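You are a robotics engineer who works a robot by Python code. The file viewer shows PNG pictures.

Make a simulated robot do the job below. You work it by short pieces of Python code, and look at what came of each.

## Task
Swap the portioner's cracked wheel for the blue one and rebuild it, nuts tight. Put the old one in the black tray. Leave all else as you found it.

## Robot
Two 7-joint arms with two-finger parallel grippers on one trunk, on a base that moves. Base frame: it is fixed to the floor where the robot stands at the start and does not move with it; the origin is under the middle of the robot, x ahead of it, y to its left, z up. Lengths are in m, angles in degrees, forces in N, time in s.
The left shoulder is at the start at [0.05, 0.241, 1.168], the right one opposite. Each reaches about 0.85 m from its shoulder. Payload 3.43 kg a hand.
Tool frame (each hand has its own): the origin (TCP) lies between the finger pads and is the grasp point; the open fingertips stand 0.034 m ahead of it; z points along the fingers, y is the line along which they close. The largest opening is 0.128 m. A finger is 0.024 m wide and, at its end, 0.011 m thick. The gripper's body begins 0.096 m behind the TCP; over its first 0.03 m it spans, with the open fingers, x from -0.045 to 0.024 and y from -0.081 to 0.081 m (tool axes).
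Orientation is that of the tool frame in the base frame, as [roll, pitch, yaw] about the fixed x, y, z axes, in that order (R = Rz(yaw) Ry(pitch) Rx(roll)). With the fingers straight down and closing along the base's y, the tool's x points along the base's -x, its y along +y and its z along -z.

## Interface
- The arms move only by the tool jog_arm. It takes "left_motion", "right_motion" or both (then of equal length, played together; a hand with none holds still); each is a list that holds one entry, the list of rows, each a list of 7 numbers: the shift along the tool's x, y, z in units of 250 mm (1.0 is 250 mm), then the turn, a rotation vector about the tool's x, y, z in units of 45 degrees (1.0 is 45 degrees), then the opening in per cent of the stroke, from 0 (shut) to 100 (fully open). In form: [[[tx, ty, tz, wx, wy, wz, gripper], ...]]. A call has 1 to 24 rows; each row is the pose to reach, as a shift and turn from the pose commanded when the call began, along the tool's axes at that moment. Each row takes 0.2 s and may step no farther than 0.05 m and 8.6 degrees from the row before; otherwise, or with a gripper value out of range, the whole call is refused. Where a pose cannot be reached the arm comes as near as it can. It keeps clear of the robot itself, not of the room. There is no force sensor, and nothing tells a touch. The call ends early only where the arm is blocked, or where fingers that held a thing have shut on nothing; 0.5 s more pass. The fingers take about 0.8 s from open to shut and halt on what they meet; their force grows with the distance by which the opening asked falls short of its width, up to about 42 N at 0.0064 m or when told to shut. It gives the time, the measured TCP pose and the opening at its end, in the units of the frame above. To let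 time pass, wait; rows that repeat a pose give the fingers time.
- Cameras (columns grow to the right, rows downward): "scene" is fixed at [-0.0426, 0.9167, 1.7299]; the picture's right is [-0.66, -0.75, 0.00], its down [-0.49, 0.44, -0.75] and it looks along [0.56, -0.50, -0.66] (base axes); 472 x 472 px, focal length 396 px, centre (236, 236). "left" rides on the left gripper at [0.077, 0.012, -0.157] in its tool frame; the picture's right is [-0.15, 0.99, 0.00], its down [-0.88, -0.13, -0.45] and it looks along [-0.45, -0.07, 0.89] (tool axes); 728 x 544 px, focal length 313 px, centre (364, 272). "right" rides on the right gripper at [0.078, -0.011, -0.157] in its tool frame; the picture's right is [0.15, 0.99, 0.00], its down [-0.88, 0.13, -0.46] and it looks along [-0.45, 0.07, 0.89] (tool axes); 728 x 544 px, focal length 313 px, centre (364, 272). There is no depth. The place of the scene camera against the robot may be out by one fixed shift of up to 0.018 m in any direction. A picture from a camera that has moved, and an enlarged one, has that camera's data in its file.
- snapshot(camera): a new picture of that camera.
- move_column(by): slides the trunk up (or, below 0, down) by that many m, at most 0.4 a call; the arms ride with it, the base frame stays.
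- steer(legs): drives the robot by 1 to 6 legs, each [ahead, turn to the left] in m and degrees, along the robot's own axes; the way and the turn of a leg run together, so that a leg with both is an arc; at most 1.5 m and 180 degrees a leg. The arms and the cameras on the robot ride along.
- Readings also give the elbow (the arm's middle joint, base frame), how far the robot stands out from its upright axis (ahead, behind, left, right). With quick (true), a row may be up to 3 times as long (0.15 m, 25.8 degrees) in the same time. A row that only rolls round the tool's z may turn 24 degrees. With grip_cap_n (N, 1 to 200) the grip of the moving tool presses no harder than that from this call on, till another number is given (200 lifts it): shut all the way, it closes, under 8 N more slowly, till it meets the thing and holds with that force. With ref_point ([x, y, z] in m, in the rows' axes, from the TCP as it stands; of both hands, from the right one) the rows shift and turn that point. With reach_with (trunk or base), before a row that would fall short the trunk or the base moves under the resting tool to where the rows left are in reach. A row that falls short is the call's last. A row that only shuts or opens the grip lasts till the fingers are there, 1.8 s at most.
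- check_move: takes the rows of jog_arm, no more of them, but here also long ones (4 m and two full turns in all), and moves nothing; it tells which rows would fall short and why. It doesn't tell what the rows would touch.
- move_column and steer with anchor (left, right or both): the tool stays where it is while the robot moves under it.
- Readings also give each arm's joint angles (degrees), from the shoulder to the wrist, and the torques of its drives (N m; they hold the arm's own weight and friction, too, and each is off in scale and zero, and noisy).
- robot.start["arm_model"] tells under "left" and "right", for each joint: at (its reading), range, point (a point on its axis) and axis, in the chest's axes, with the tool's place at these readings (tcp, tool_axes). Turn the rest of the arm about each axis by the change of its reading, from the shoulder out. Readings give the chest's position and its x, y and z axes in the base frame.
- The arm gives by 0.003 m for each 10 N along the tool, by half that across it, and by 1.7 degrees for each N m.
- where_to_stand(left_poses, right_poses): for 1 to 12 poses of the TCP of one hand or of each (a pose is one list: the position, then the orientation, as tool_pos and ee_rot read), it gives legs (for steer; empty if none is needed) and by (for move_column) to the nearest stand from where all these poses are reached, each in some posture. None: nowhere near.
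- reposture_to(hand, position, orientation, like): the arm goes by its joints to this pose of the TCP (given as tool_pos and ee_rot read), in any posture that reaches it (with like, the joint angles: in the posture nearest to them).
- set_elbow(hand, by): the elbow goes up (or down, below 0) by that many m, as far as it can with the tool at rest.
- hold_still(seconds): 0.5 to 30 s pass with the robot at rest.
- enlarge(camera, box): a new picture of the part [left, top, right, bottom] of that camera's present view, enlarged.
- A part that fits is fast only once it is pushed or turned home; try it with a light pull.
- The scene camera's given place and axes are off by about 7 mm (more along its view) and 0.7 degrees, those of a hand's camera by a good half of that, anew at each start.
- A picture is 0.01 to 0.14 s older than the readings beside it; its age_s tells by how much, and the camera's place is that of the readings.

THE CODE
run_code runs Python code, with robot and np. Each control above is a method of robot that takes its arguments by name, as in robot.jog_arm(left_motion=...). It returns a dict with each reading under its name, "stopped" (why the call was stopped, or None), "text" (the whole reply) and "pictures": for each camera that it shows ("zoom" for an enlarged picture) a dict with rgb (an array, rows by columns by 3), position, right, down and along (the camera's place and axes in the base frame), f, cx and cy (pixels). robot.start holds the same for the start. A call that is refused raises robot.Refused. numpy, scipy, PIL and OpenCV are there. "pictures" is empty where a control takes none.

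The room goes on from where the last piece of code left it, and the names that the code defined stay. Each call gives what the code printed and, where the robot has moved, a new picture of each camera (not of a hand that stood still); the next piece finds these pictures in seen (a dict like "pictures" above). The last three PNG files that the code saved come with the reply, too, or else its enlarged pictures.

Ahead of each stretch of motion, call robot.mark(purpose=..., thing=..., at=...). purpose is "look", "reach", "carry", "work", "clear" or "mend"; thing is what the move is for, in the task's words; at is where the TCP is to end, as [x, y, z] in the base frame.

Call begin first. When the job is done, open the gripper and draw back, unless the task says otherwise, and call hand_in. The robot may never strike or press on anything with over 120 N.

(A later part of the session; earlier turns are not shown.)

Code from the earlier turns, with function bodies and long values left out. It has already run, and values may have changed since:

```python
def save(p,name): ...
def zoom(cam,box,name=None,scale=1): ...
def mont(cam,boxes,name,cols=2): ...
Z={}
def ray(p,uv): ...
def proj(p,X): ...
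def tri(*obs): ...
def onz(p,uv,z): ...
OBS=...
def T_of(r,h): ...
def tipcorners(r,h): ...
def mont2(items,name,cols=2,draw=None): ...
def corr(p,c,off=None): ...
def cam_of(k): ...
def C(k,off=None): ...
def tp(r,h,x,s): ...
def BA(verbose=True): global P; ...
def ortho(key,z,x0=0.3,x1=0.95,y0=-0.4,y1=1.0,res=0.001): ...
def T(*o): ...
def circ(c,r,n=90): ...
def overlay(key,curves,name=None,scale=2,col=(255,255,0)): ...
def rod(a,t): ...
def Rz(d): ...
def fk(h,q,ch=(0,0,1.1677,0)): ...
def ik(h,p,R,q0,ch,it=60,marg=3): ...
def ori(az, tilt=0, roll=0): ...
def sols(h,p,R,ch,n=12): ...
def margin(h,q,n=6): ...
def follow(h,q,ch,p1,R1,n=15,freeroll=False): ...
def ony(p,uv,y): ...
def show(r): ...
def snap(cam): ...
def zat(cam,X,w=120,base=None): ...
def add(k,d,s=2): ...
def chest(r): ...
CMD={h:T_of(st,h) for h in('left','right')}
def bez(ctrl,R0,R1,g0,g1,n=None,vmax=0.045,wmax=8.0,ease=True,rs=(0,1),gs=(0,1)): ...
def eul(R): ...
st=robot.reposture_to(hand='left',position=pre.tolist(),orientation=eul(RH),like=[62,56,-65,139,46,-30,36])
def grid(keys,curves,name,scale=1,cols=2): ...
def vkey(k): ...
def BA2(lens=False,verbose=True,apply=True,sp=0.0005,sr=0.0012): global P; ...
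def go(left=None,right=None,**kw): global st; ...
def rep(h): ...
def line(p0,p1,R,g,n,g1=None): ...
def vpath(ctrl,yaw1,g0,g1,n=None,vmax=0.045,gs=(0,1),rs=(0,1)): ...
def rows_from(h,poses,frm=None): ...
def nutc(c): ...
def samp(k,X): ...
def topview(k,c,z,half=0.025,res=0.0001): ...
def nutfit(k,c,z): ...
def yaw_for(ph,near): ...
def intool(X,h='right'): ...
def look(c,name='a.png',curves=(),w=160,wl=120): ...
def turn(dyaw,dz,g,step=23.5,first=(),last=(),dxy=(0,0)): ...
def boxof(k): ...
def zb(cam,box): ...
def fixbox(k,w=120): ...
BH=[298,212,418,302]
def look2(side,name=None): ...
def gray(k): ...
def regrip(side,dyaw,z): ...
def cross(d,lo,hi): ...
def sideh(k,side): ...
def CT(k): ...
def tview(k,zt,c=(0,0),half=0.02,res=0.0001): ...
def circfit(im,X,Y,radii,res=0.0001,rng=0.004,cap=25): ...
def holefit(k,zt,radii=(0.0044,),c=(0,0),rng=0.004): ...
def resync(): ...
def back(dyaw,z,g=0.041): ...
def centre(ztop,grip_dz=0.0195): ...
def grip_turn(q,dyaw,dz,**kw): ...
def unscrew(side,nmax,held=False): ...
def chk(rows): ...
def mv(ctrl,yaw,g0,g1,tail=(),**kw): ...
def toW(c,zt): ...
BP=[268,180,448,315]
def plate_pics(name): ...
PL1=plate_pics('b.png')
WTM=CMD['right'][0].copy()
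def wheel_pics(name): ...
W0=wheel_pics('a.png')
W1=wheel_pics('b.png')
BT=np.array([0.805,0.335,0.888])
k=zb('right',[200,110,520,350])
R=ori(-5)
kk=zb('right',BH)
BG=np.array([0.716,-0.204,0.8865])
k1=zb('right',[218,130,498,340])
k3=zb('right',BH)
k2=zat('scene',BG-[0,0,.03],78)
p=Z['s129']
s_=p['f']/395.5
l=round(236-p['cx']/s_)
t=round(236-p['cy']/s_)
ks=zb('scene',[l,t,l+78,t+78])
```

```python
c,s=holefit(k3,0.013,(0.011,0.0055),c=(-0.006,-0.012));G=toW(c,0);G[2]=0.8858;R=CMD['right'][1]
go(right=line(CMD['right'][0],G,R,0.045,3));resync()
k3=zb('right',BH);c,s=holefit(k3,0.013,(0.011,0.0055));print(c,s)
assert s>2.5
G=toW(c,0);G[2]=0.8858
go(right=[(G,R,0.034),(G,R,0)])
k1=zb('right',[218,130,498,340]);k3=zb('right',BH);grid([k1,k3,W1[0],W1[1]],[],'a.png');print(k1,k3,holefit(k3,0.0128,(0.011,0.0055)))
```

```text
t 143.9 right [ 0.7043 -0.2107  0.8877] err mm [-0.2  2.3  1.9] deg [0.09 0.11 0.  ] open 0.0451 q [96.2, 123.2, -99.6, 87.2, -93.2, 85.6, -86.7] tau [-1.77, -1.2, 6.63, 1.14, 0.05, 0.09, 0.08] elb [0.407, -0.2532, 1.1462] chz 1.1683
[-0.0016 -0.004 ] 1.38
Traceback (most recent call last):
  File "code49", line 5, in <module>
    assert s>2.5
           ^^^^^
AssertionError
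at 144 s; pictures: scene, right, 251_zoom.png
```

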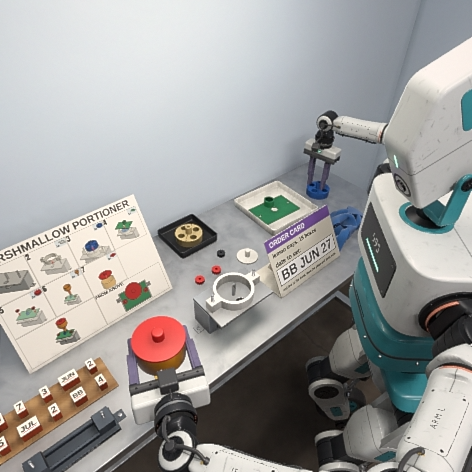

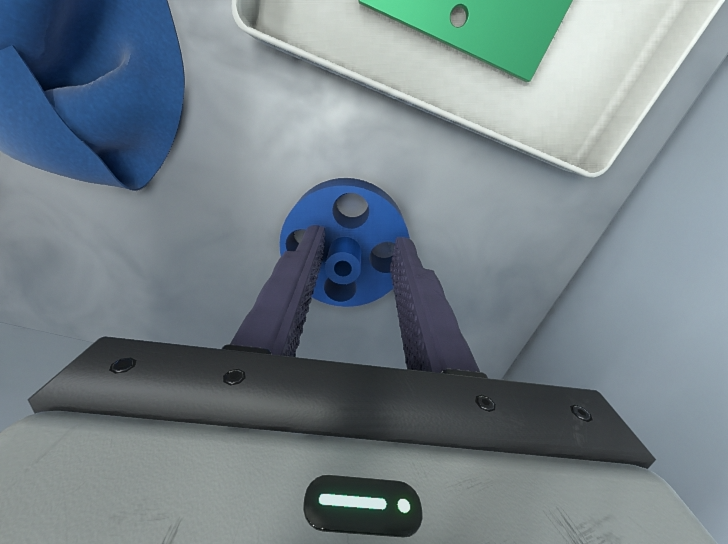

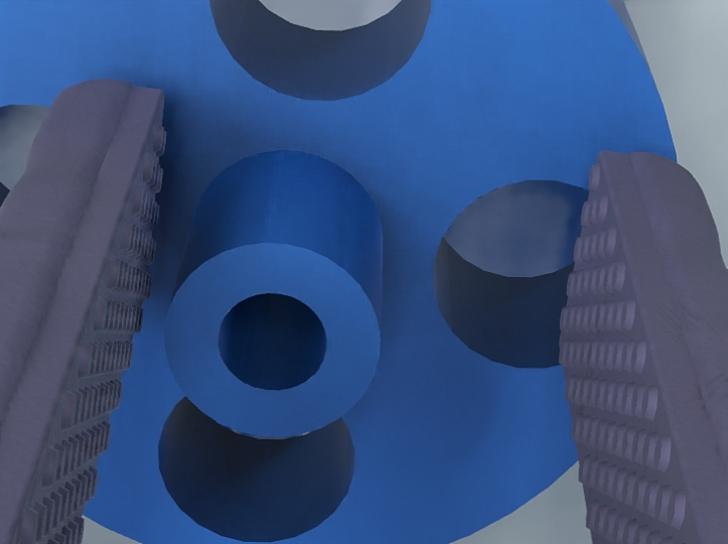

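```python
ks2=zb('scene',[l,t,l+78,t+78]);grid([ks,ks2],[tipcorners(st,'right')],'a.png',scale=1.5)
k4=zb('right',BH);k5=zb('right',[258,160,458,310]);grid([k4,k5],[],'b.png')
for kk in (k3,k4):
  for zt in(0.0095,0.0115,0.0135,0.0155,0.0175): 
    c,s=holefit(kk,zt,(0.011,0.0055),c=(-0.005,-0.009));print(zt,c,s,toW(c,zt))
print(Z[k3]['position'],Z[k4]['position'],Z[k4]['age_s'],robot.snapshot(camera='scene')['text'])
```

```text
0.0095 [-0.003  -0.0087] 2.85 [ 0.6962 -0.2161  0.8773]
0.0115 [-0.004  -0.0086] 3.81 [ 0.6964 -0.217   0.8753]
0.0135 [-0.005  -0.0086] 4.55 [ 0.6966 -0.218   0.8733]
0.0155 [-0.006  -0.0086] 4.68 [ 0.6967 -0.219   0.8713]
0.0175 [-0.007  -0.0086] 4.07 [ 0.6968 -0.22    0.8693]
0.0095 [-0.0029 -0.0086] 2.86 [ 0.6963 -0.2159  0.8773]
0.0115 [-0.004  -0.0086] 3.82 [ 0.6964 -0.217   0.8753]
0.0135 [-0.005  -0.0086] 4.57 [ 0.6966 -0.218   0.8733]
0.0155 [-0.006  -0.0086] 4.69 [ 0.6967 -0.219   0.8713]
0.0175 [-0.007  -0.0086] 4.08 [ 0.6968 -0.22    0.8693]
[ 0.6846 -0.1367  1.0441] [ 0.6846 -0.1367  1.0441] 0.044 taken
at 144 s; pictures: a.png, b.png
```

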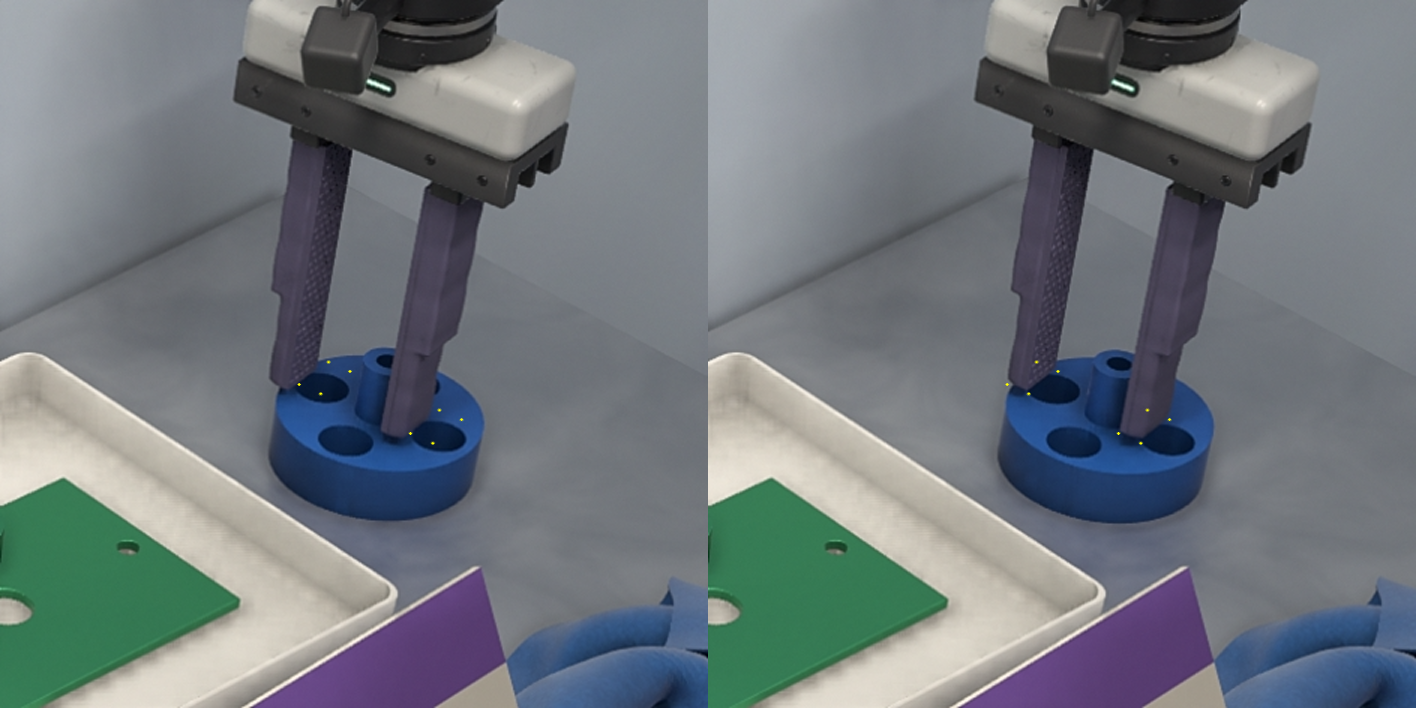

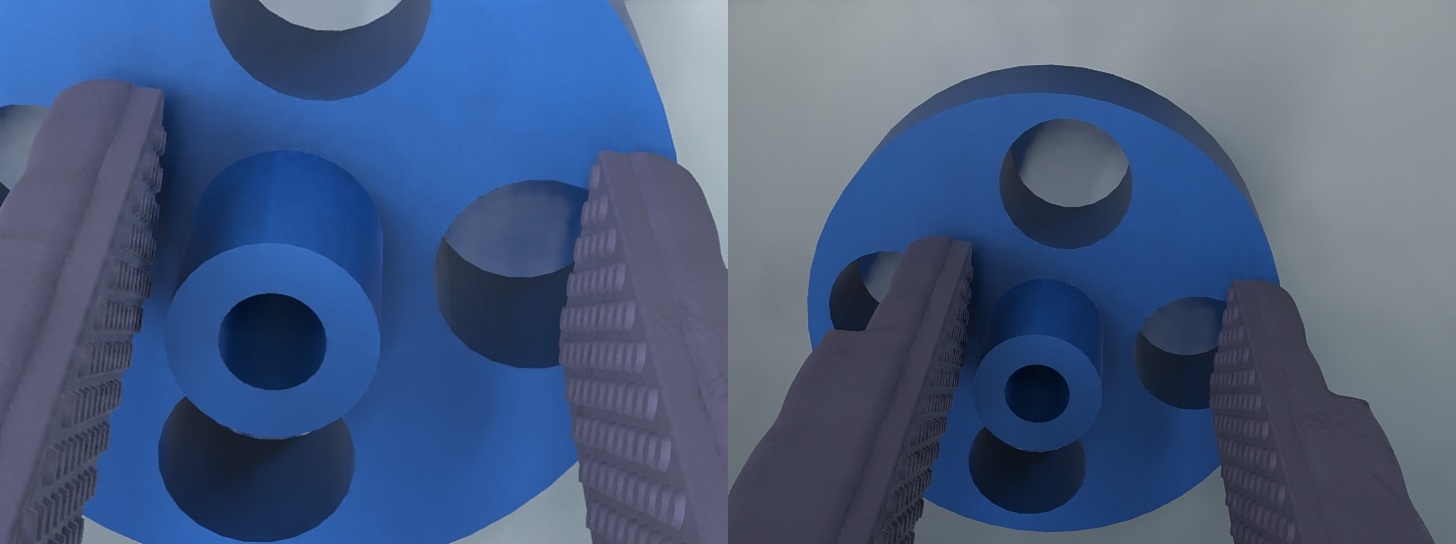

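```python
c,s=holefit(k4,0.0145,(0.011,0.0055),c=(-0.005,-0.009));G=toW(c,0);G[2]=0.8858;R=CMD['right'][1]
robot.mark(purpose='reach',thing='blue wheel',at=G.tolist())
go(right=line(CMD['right'][0],G,R,0.045,2));resync()
k3=zb('right',BH);c,s=holefit(k3,0.0135,(0.011,0.0055));print(c,s)
assert s>2.5
G=toW(c,0);G[2]=0.8858
go(right=[(G,R,0.034),(G,R,0)])
k1=zb('right',[218,130,498,340]);k3=zb('right',BH);grid([k1,k3,W1[0],W1[1]],[],'a.png');print(k1,k3,holefit(k3,0.0128,(0.011,0.0055)))
```

```text
t 144.6 right [ 0.6974 -0.2182  0.8869] err mm [0.8 0.3 1.1] deg [ 0.09  0.11 -0.1 ] open 0.0451 q [95.8, 124.6, -99.4, 87.7, -93.1, 85.3, -87.5] tau [-1.99, -1.41, 6.42, 0.31, 0.05, 0.11, 0.02] elb [0.4008, -0.2542, 1.1468] chz 1.1683
[ 0.0003 -0.0007] 4.68
t 145.8 right [ 0.6968 -0.2193  0.885 ] err mm [ 0.5 -1.1 -0.8] deg [ 0.09  0.11 -0.1 ] open 0.0212 q [95.8, 124.8, -99.6, 87.8, -93.1, 85.1, -87.6] tau [-1.9, -1.3, 6.09, 0.58, -0.06, 0.11, 0.01] elb [0.3995, -0.2535, 1.1496] chz 1.1683
r232 r233 (array([ 0.0002, -0.    ]), np.float64(3.56))
at 146 s; pictures: scene, right, a.png
```

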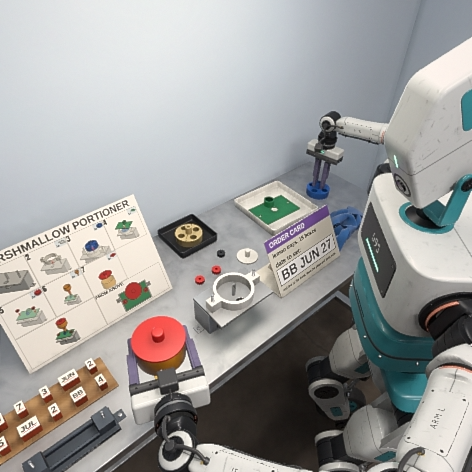

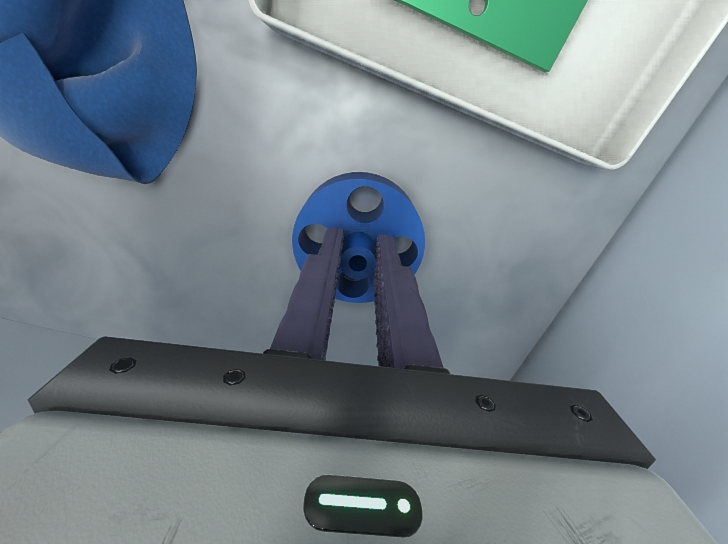

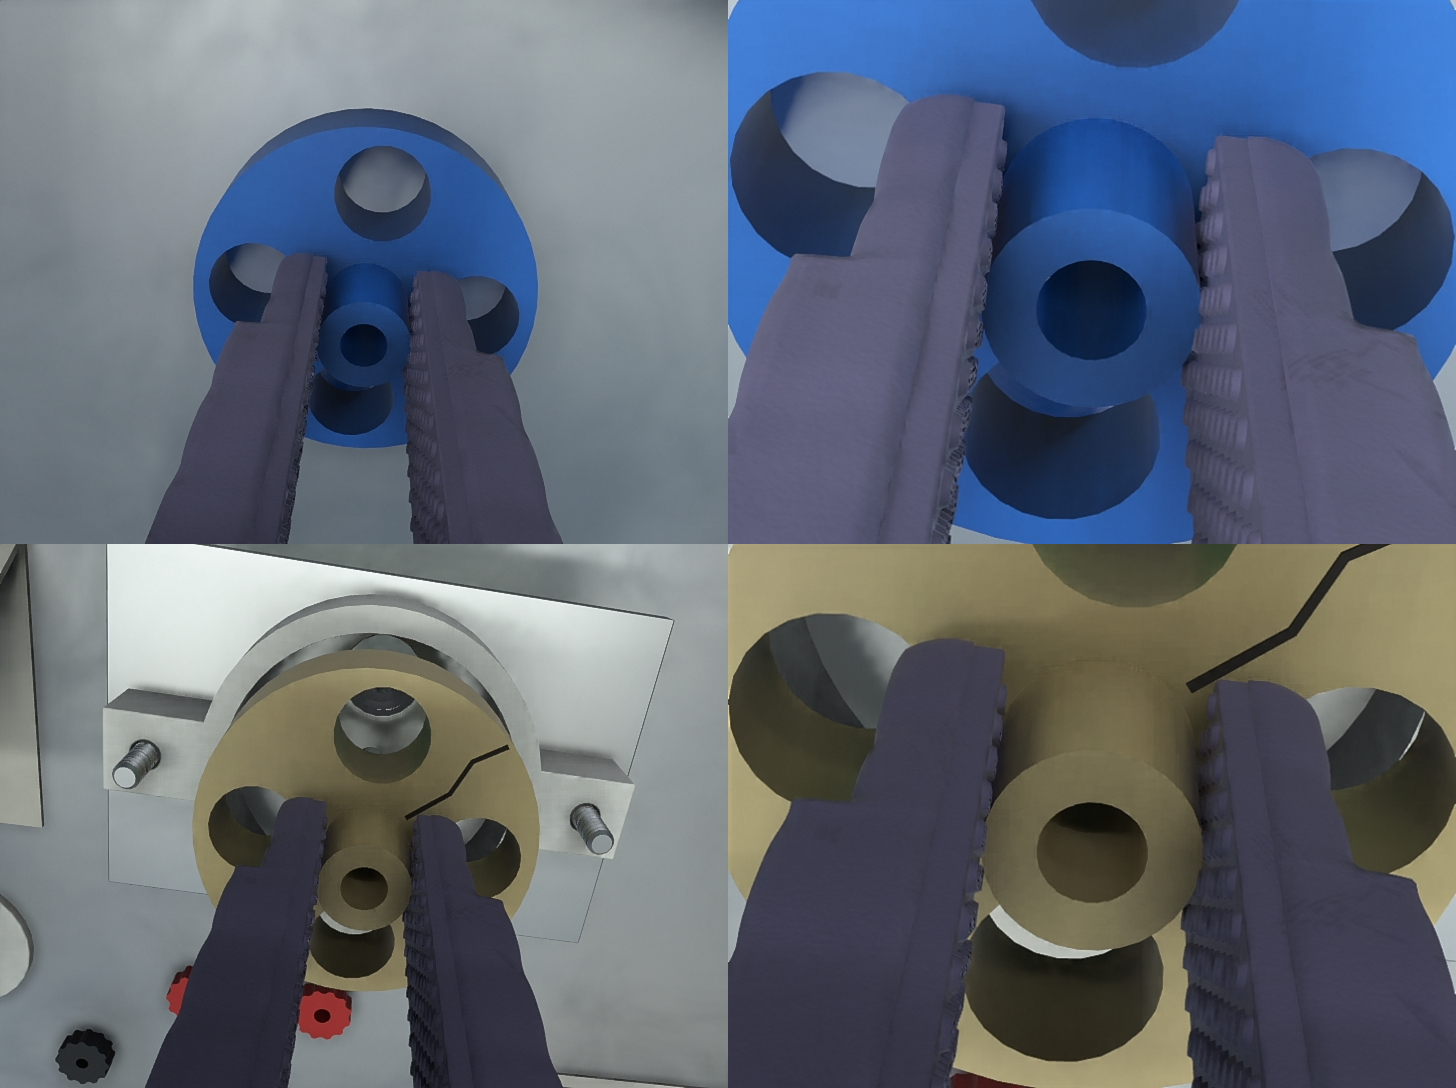

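```python
resync();SP=np.array([0.4651,0.4354,0.974])
robot.mark(purpose='carry',thing='blue wheel',at=SP.tolist())
p=CMD['right'][0]
mv([p+[0,0,.12],(0.70,0.1,1.06),(0.63,0.42,1.07),SP+[0,0,.09],SP+[0,0,.058]],-1,0,0,tail=[SP+[0,0,.052]],rs=(0.1,0.95))
resync()
W2=wheel_pics('a.png');print(W2,holefit(W2[1],0.0128,(0.011,0.0055)))
def studs(k,zt,cx=0.0):
    a,sa=holefit(k,zt,(0.0031,),c=(cx,-0.07));b,sb=holefit(k,zt,(0.0031,),c=(cx,0.07));d=b-a
    return (a+b)/2,round(np.linalg.norm(d),4),round(np.degrees(np.arctan2(d[0],d[1])),2),sa,sb
print(studs(W0[0],0.974-0.959),studs(W1[0],1.026-0.959),studs(W2[0],CMD['right'][0][2]-0.959),sep='\n')
```

```text
23 rows
t 150.8 right [0.4641 0.4347 1.0254] err mm [-1.  -0.7 -0.6] deg [-0.1  0.  -0.1] open 0.0212 q [100.3, 26.6, -85.8, 98.4, -79.5, 97.5, -59.1] tau [9.78, 0.7, 6.61, -1.38, 0.02, 0.01, 0.0] elb [0.5961, 0.1658, 1.2204] chz 1.1668
['r234', 'r235', 'l236', 's237'] (array([ 0.0002, -0.    ]), np.float64(3.94))
(array([0.0003, 0.0001]), np.float64(0.1405), np.float64(-0.04), np.float64(3.8), np.float64(3.67))
(array([-0.0004,  0.0002]), np.float64(0.1407), np.float64(-0.16), np.float64(3.73), np.float64(3.11))
(array([0.0002, 0.0011]), np.float64(0.1407), np.float64(0.0), np.float64(3.99), np.float64(3.1))
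at 151 s; pictures: scene, right, a.png
```

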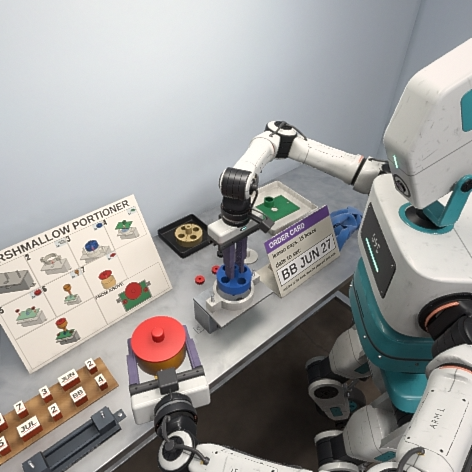

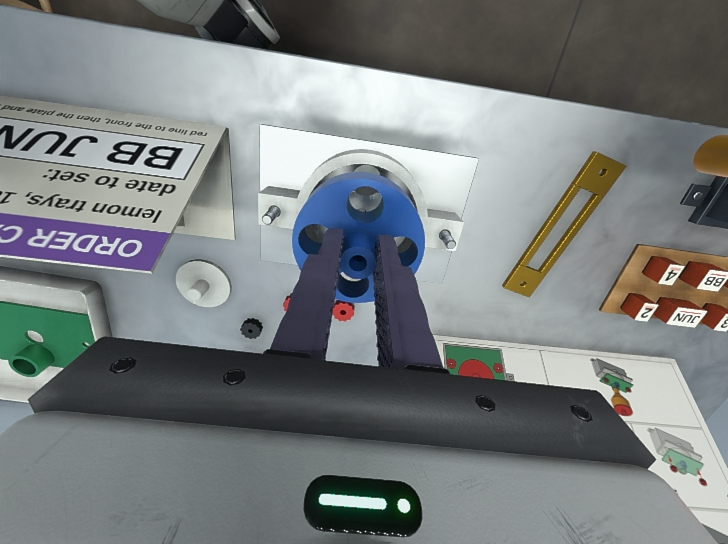

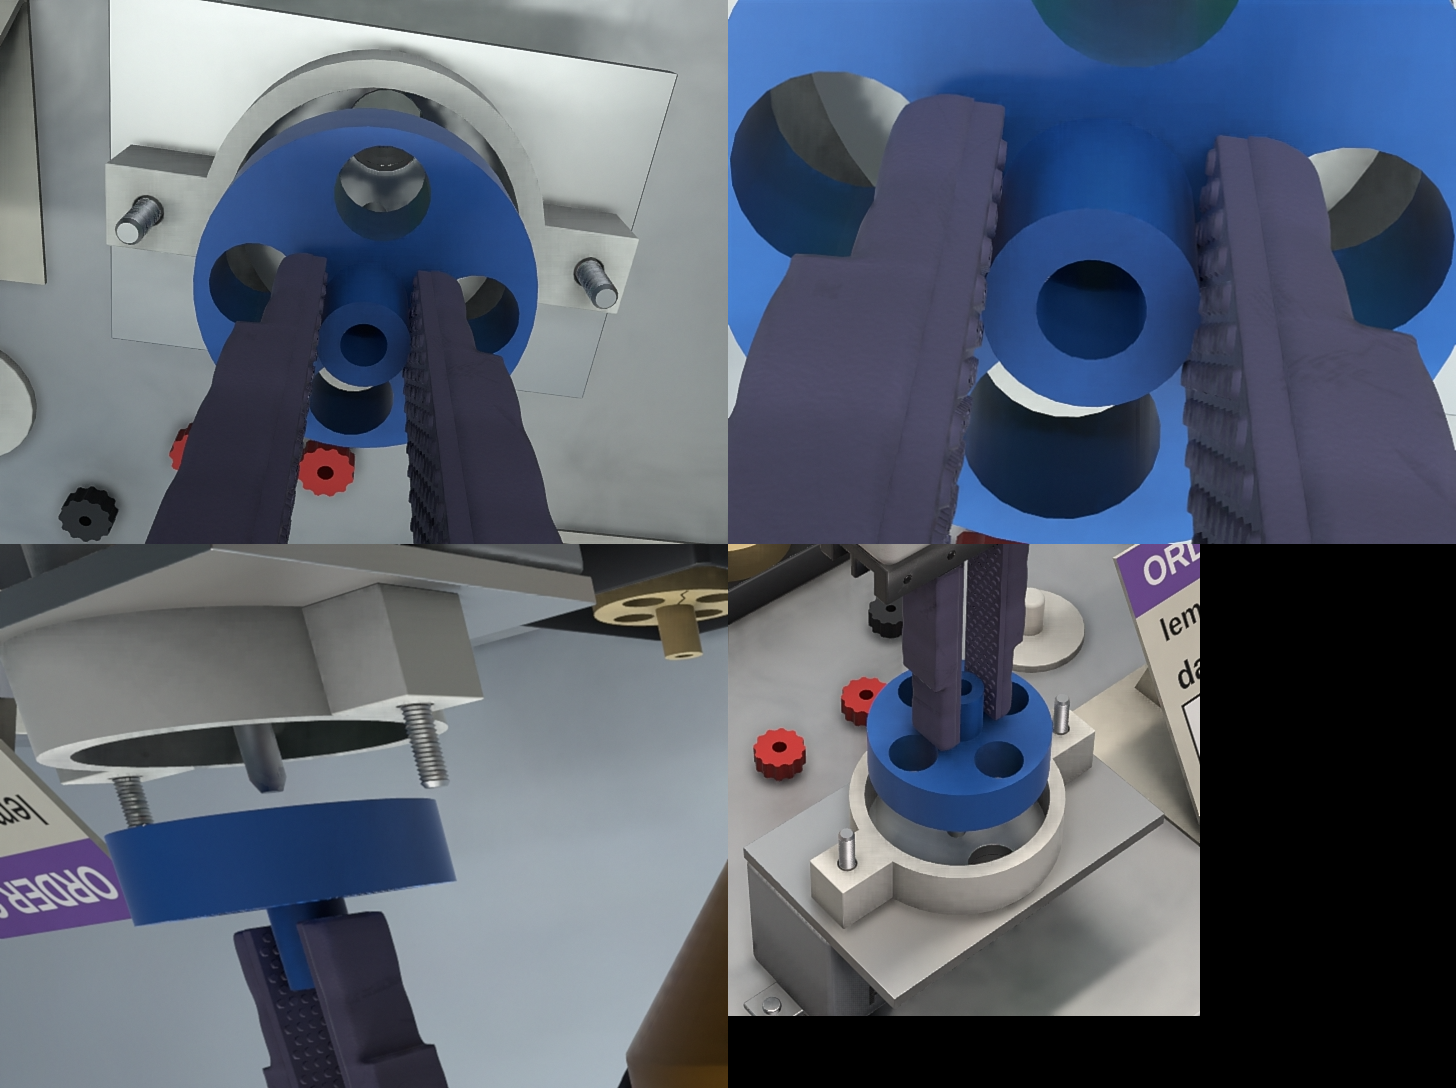

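```python
G=toW((0.0001,0.001),0);R=CMD['right'][1]
go(right=[(G-[0,0,z],R,0) for z in(.003,.007,.011,.016,.021,.025,.029)])
assert st['right_tool_pos'][2]-CMD['right'][0][2]<0.0028
k=zb('right',[218,130,498,340]);m=studs(k,CMD['right'][0][2]-0.959);print(m)
G=CMD['right'][0].copy();E=G.copy();E[2]=0.9735
go(right=line(G,E+[0,0,.003],R,0,3)+[(E,R,0)])
W3=wheel_pics('a.png');print(W3,holefit(W3[1],0.0128,(0.011,0.0055)),studs(W3[0],0.015))
```

```text
t 152.5 right [0.4647 0.436  0.9973] err mm [ 0.2 -0.1  0.6] deg [ 0.   0.1 -0.1] open 0.0212 q [97.6, 27.0, -87.3, 99.6, -82.1, 94.9, -58.9] tau [9.89, 1.33, 6.44, -1.01, -0.29, 0.32, 0.03] elb [0.5979, 0.1663, 1.2022] chz 1.1668
(array([0.0007, 0.    ]), np.float64(0.1397), np.float64(0.08), np.float64(3.63), np.float64(3.86))
t 153.6 right [0.4647 0.4371 0.9755] err mm [0.2 1.  2. ] deg [-0.1  0.  -0.1] open 0.0212 q [95.4, 27.0, -88.7, 100.2, -84.5, 92.9, -58.6] tau [9.13, -0.04, 6.09, -0.76, 0.07, 0.0, 0.02] elb [0.6005, 0.1689, 1.194] chz 1.1669
['r239', 'r240', 'l241', 's242'] (array([ 0.0002, -0.    ]), np.float64(3.45)) (array([ 0.0006, -0.0006]), np.float64(0.1395), np.float64(0.12), np.float64(3.74), np.float64(4.13))
at 154 s; pictures: scene, right, a.png
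```

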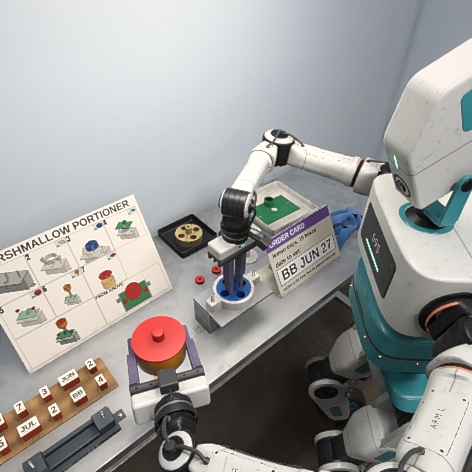

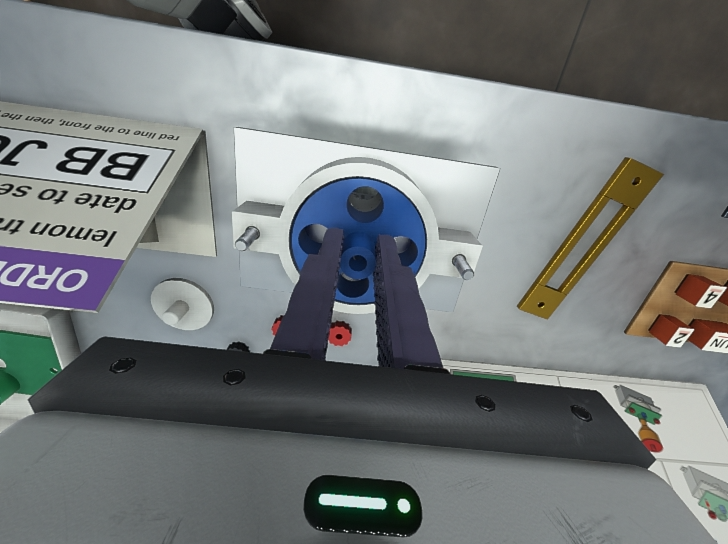

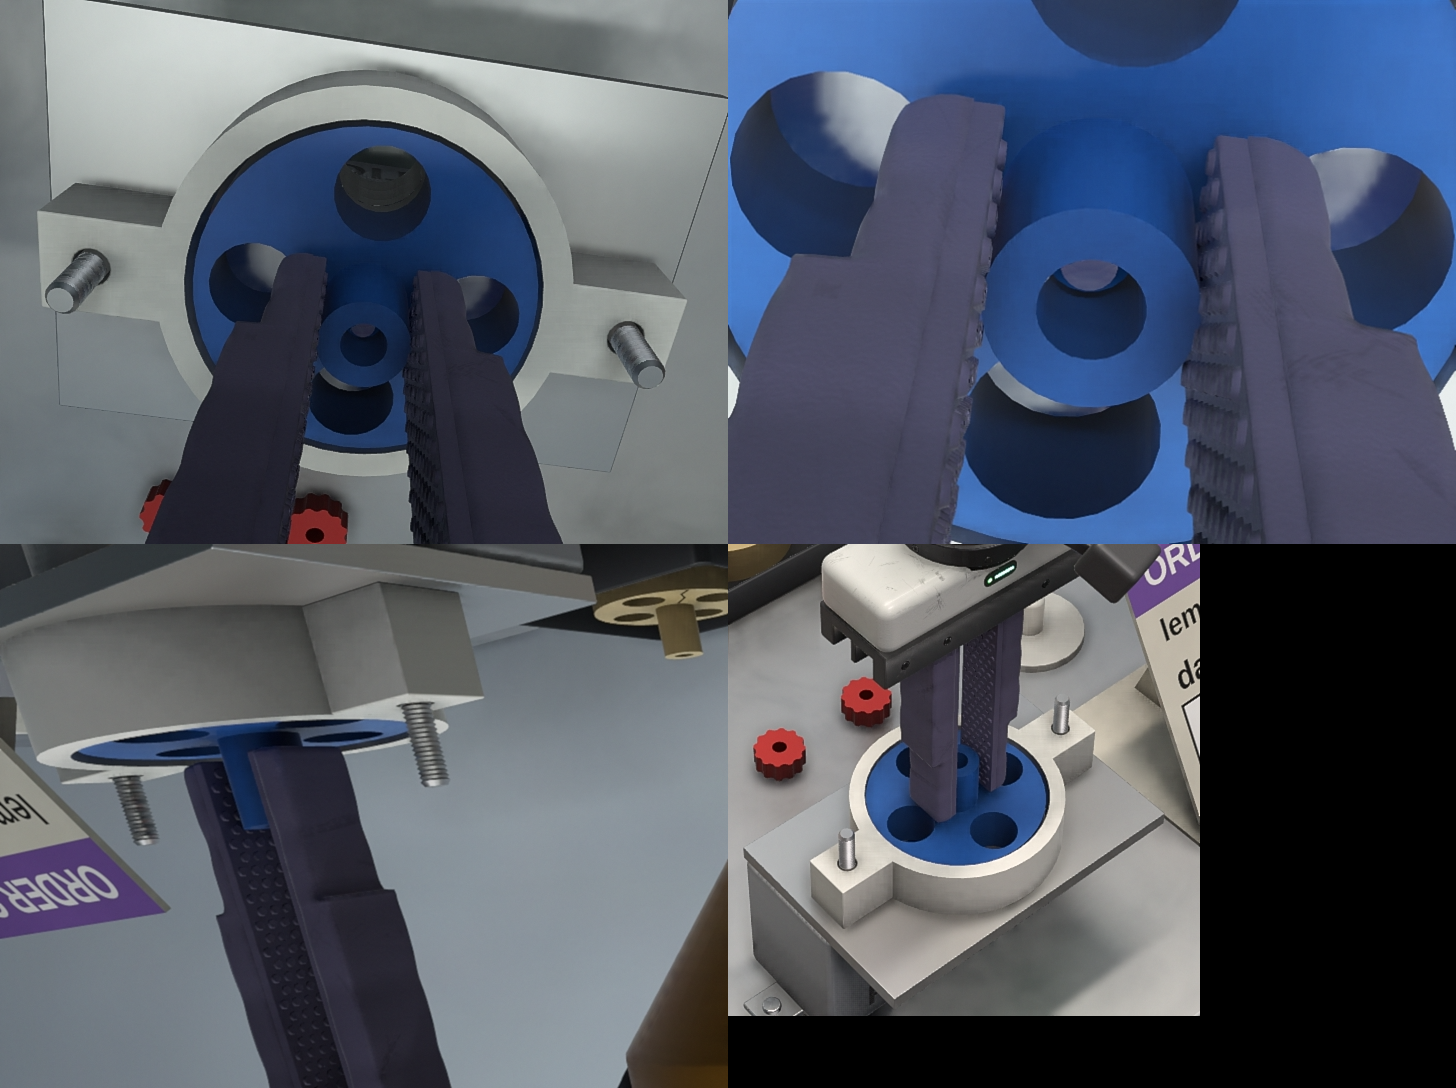

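```python
robot.mark(purpose='clear',thing='blue wheel',at=(E+[0,0,.04]).tolist())
go(right=[(E,R,0.045)]);resync()
robot.mark(purpose='reach',thing='green plate',at=WTM.tolist());print(WTM)
mv([E+[0,0,.085],(0.68,0.28,1.05),WTM+[0,0,.11],WTM+[0,0,.035]],-4,0.045,0.058,gs=(0.2,0.8),tail=[WTM+[0,0,z] for z in(.024,.013,.004,0)])
resync()
k=zb('right',[200,50,540,305]);kk=zb('right',BP);k2=zb('left',[100,130,260,250]);print(holefit(kk,0.0135,(0.0148,0.0198)));grid([k,kk,k2,'l200'],[],'a.png')
```

```text
t 154.3 right [0.4648 0.436  0.9744] err mm [ 0.3 -0.1  0.9] deg [-0.1  0.  -0.1] open 0.0452 q [95.4, 27.0, -88.7, 100.2, -84.6, 92.8, -58.6] tau [9.44, 0.15, 6.09, -0.4, -0.07, -0.07, 0.02] elb [0.6005, 0.1689, 1.194] chz 1.1668
[ 0.7607 -0.0083  0.8663]
21 rows
t 159.0 right [ 0.7614 -0.0084  0.8634] err mm [ 0.7 -0.1 -2.9] deg [-0.11 -0.09 -0.  ] open 0.0581 q [88.2, 97.8, -100.5, 91.5, -90.2, 77.7, -135.5] tau [2.89, 0.8, 5.92, 0.23, 0.0, -0.06, 0.04] elb [0.5273, -0.1804, 1.166] chz 1.1678
(array([0.0012, 0.0015]), np.float64(2.78))
at 159 s; pictures: scene, right, a.png
```

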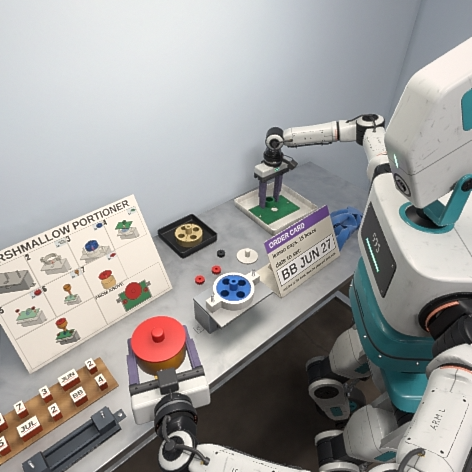

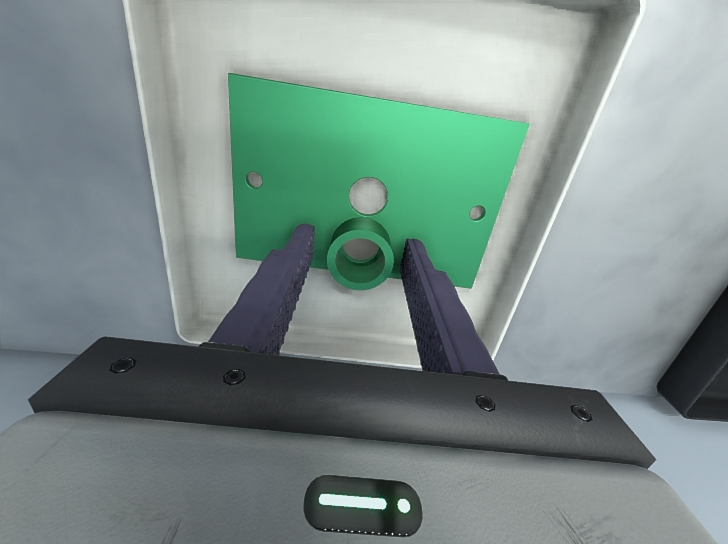

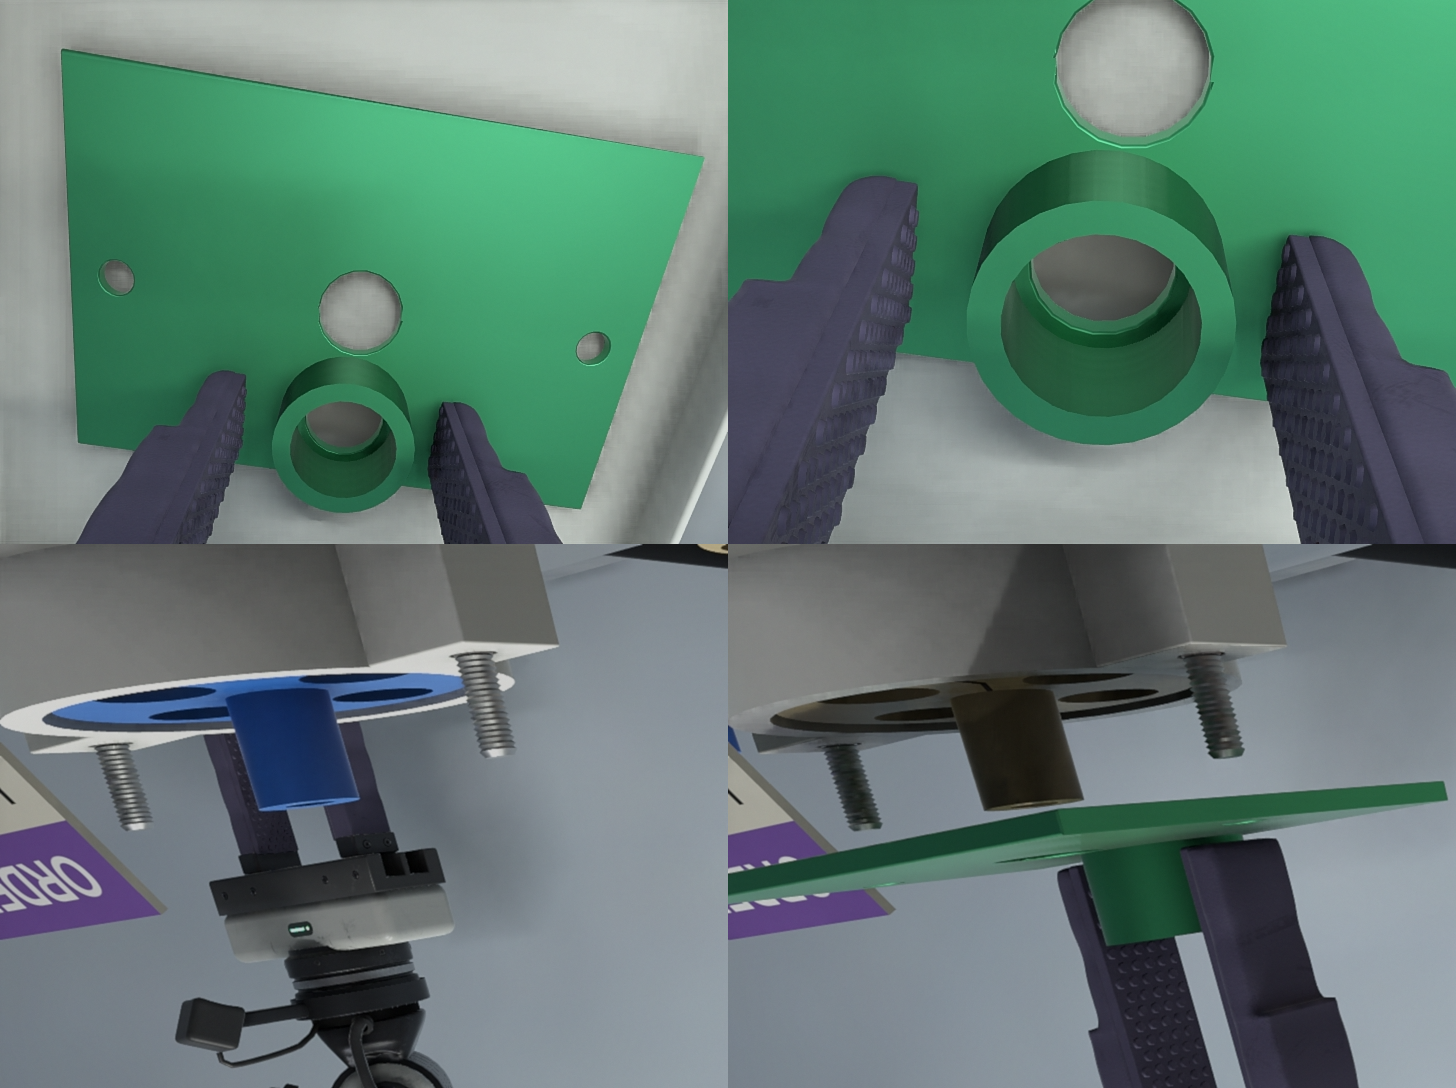

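```python
def pholes(k,zt):
    a,sa=holefit(k,zt,(0.0052,),c=(0.033,-0.07));b,sb=holefit(k,zt,(0.0052,),c=(0.033,0.07));d=b-a
    return (a+b)/2,round(np.linalg.norm(d),4),round(np.degrees(np.arctan2(d[0],d[1])),2),sa,sb
h0=pholes(PL1[4],0.0375);h1=pholes(k,0.0375);print(h0,h1,sep='\n')
G=toW(h1[0]-h0[0],0);R=CMD['right'][1]
go(right=[(G,R,0.05),(G,R,0)])
k=zb('right',[200,50,540,305]);print(pholes(k,0.0375));assert 0.038<st['right_opening']<0.041
resync();PS=np.array([0.4988,0.4350,0.9795])
robot.mark(purpose='carry',thing='green plate',at=PS.tolist())
p=CMD['right'][0]
mv([p+[0,0,.10],(0.755,0.07,1.04),(0.69,0.41,1.07),PS+[0.005,0,.08],PS+[0,0,.038]],-1,0,0,tail=[PS+[0,0,.031]])
resync()
PL2=plate_pics('a.png');print(PL2,pholes(PL2[4],0.0375));grid([PL1[4],PL2[4],PL1[2],PL2[2]],[],'b.png')
```

```text
(array([ 0.0338, -0.    ]), np.float64(0.1402), np.float64(-0.04), np.float64(3.89), np.float64(3.42))
(array([0.0346, 0.0011]), np.float64(0.1409), np.float64(-0.08), np.float64(3.16), np.float64(3.56))
t 160.2 right [ 0.7605 -0.0082  0.8656] err mm [ 0.2 -1.1  0.8] deg [-0.11 -0.09 -0.  ] open 0.0394 q [88.1, 97.8, -100.4, 91.7, -90.2, 77.9, -135.3] tau [3.14, 0.09, 6.16, 0.02, 0.03, 0.15, 0.04] elb [0.5283, -0.1827, 1.1643] chz 1.1678
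(array([0.0341, 0.0002]), np.float64(0.1398), np.float64(-0.29), np.float64(2.94), np.float64(3.41))
19 rows
t 164.4 right [0.4983 0.4348 1.0101] err mm [-0.5 -0.2 -0.4] deg [-0.2 -0.1  0.1] open 0.0394 q [99.3, 29.1, -88.0, 95.7, -81.3, 95.8, -65.1] tau [10.21, -0.56, 7.05, -1.34, -0.01, -0.13, 0.06] elb [0.6007, 0.1541, 1.2175] chz 1.1674
['r247', 'r248', 'r249', 'l250', 'r251'] (array([0.034 , 0.0001]), np.float64(0.1397), np.float64(-0.25), np.float64(3.66), np.float64(3.37))
at 164 s; pictures: scene, right, a.png, b.png
```

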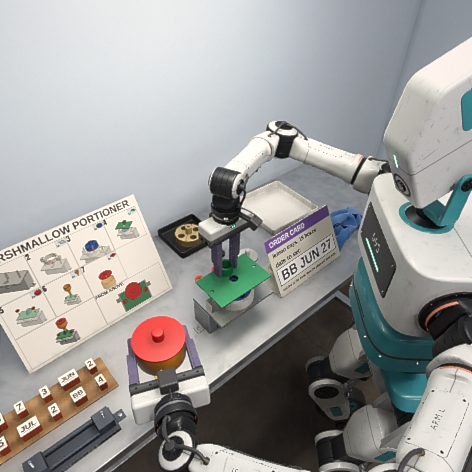

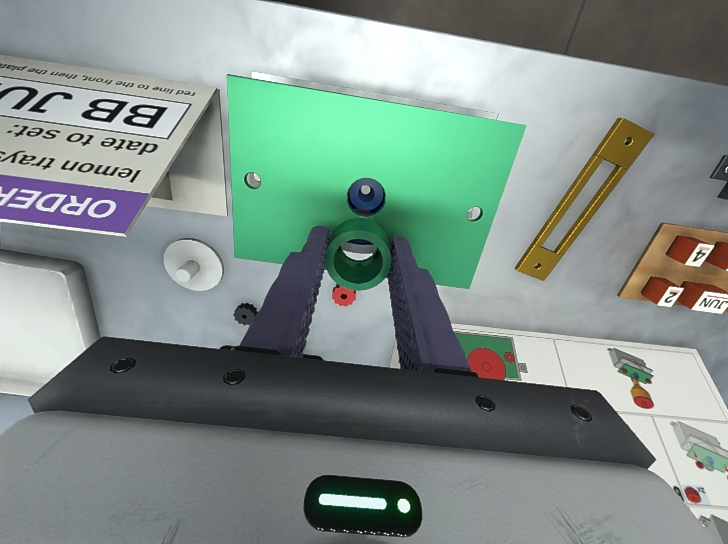

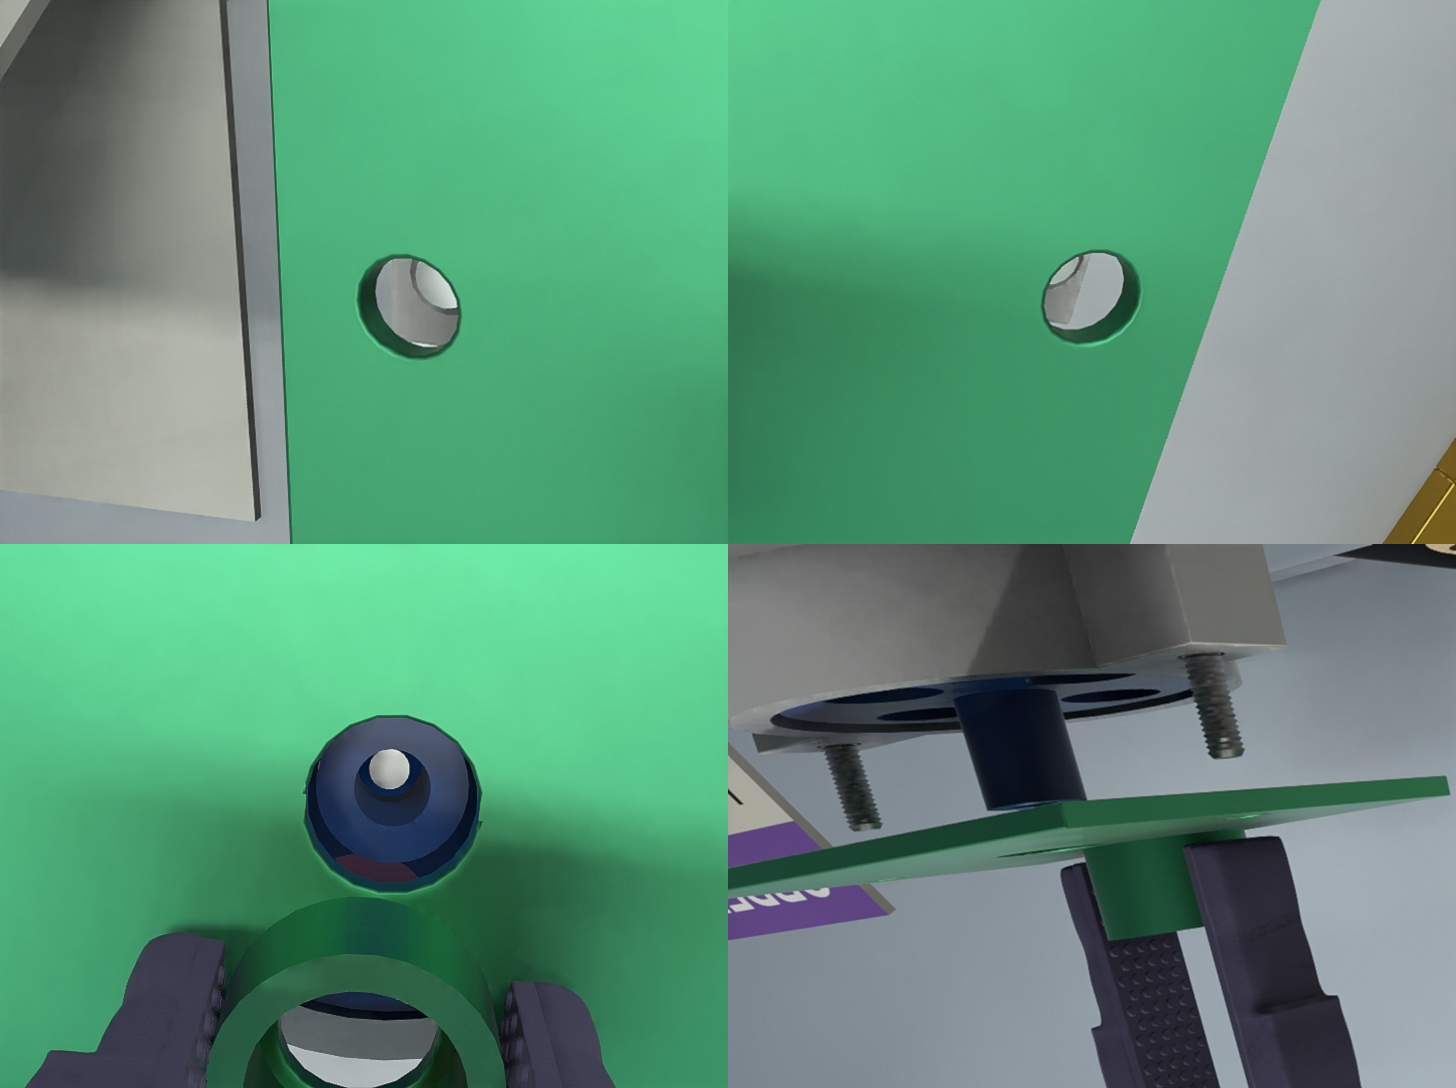

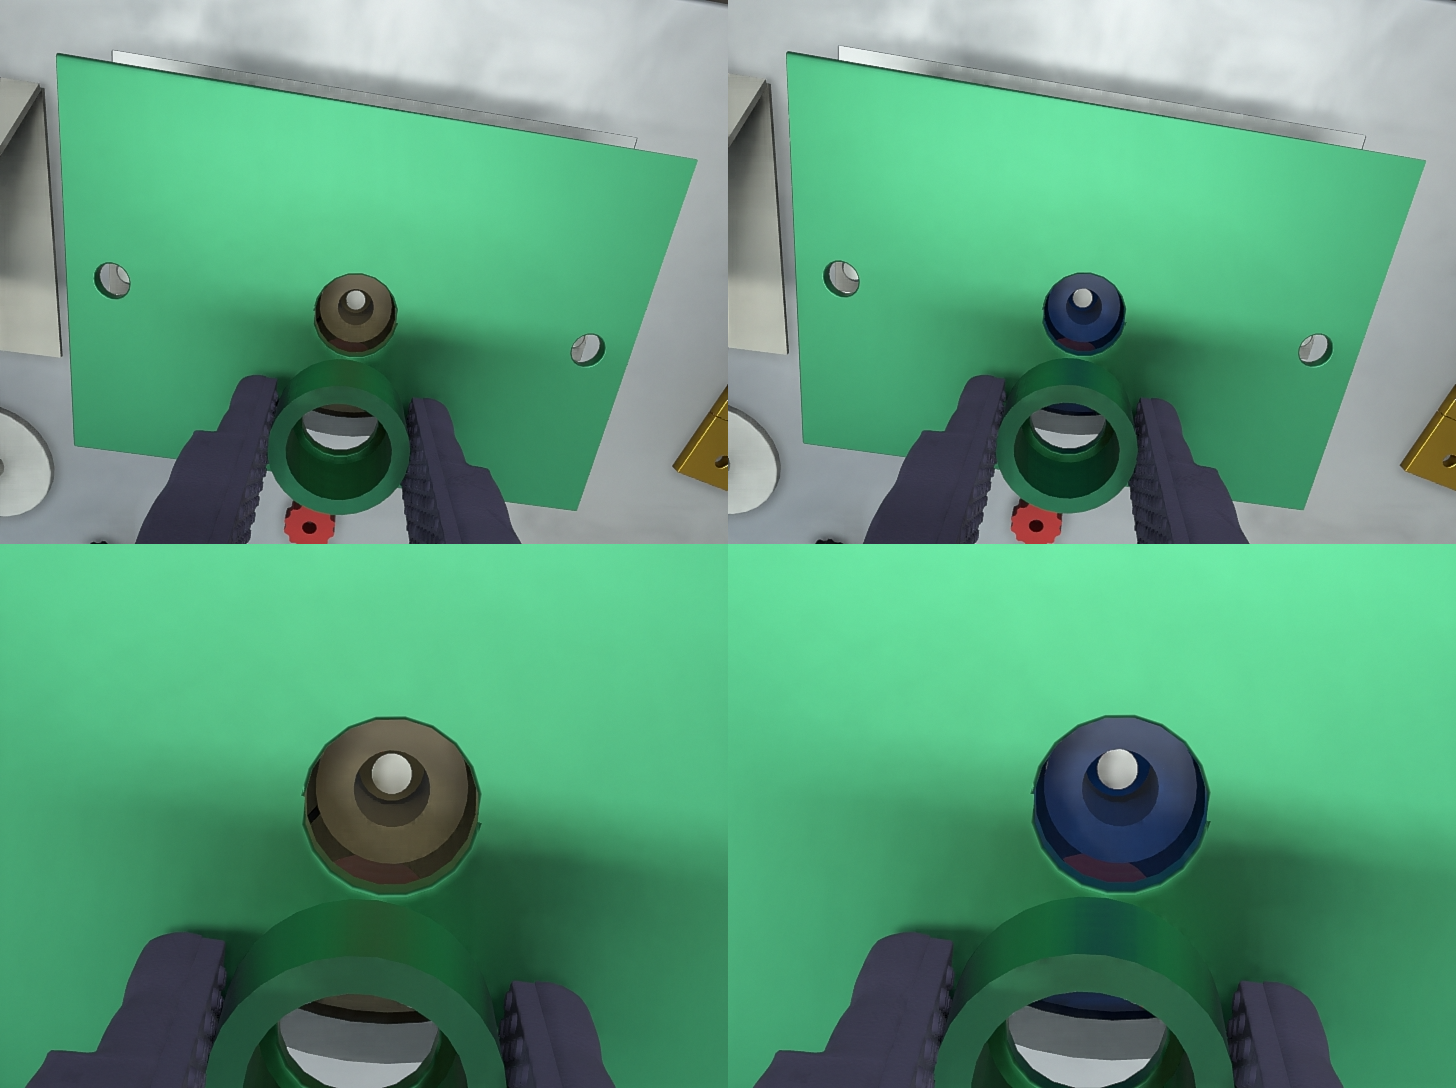

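```python
G=toW((0.0002,-0.0003),0);R=CMD['right'][1]
go(right=[(G-[0,0,z],R,0) for z in(.002,.005,.008,.011,.013)])
PL3=plate_pics('a.png')
assert st['right_tool_pos'][2]-CMD['right'][0][2]<0.0025
h=pholes(PL3[4],0.0375);print(h)
E=G.copy();E[2]=0.9787
if abs(h[0][0]-0.034)<0.0008:
    go(right=line(CMD['right'][0],E+[0,0,.003],R,0,3)+[(E,R,0)])
    PL4=plate_pics('b.png')
```

```text
t 165.8 right [0.4985 0.4364 0.9977] err mm [0.2 1.8 0.4] deg [-0.3 -0.1  0.2] open 0.0394 q [98.0, 29.4, -88.7, 96.2, -82.5, 94.6, -65.0] tau [10.33, 0.43, 7.05, -1.1, -0.01, 0.0, 0.02] elb [0.6039, 0.1546, 1.204] chz 1.1674
(array([0.034 , 0.0001]), np.float64(0.1399), np.float64(-0.25), np.float64(3.81), np.float64(3.17))
t 166.8 right [0.4984 0.4348 0.9789] err mm [0.1 0.2 0.2] deg [-0.2 -0.1  0.1] open 0.0394 q [96.4, 29.6, -89.6, 96.9, -84.1, 93.0, -64.8] tau [9.97, 0.35, 7.02, -0.05, 0.01, -0.06, 0.03] elb [0.6039, 0.1534, 1.1969] chz 1.1674
at 167 s; pictures: scene, right, a.png, b.png
```

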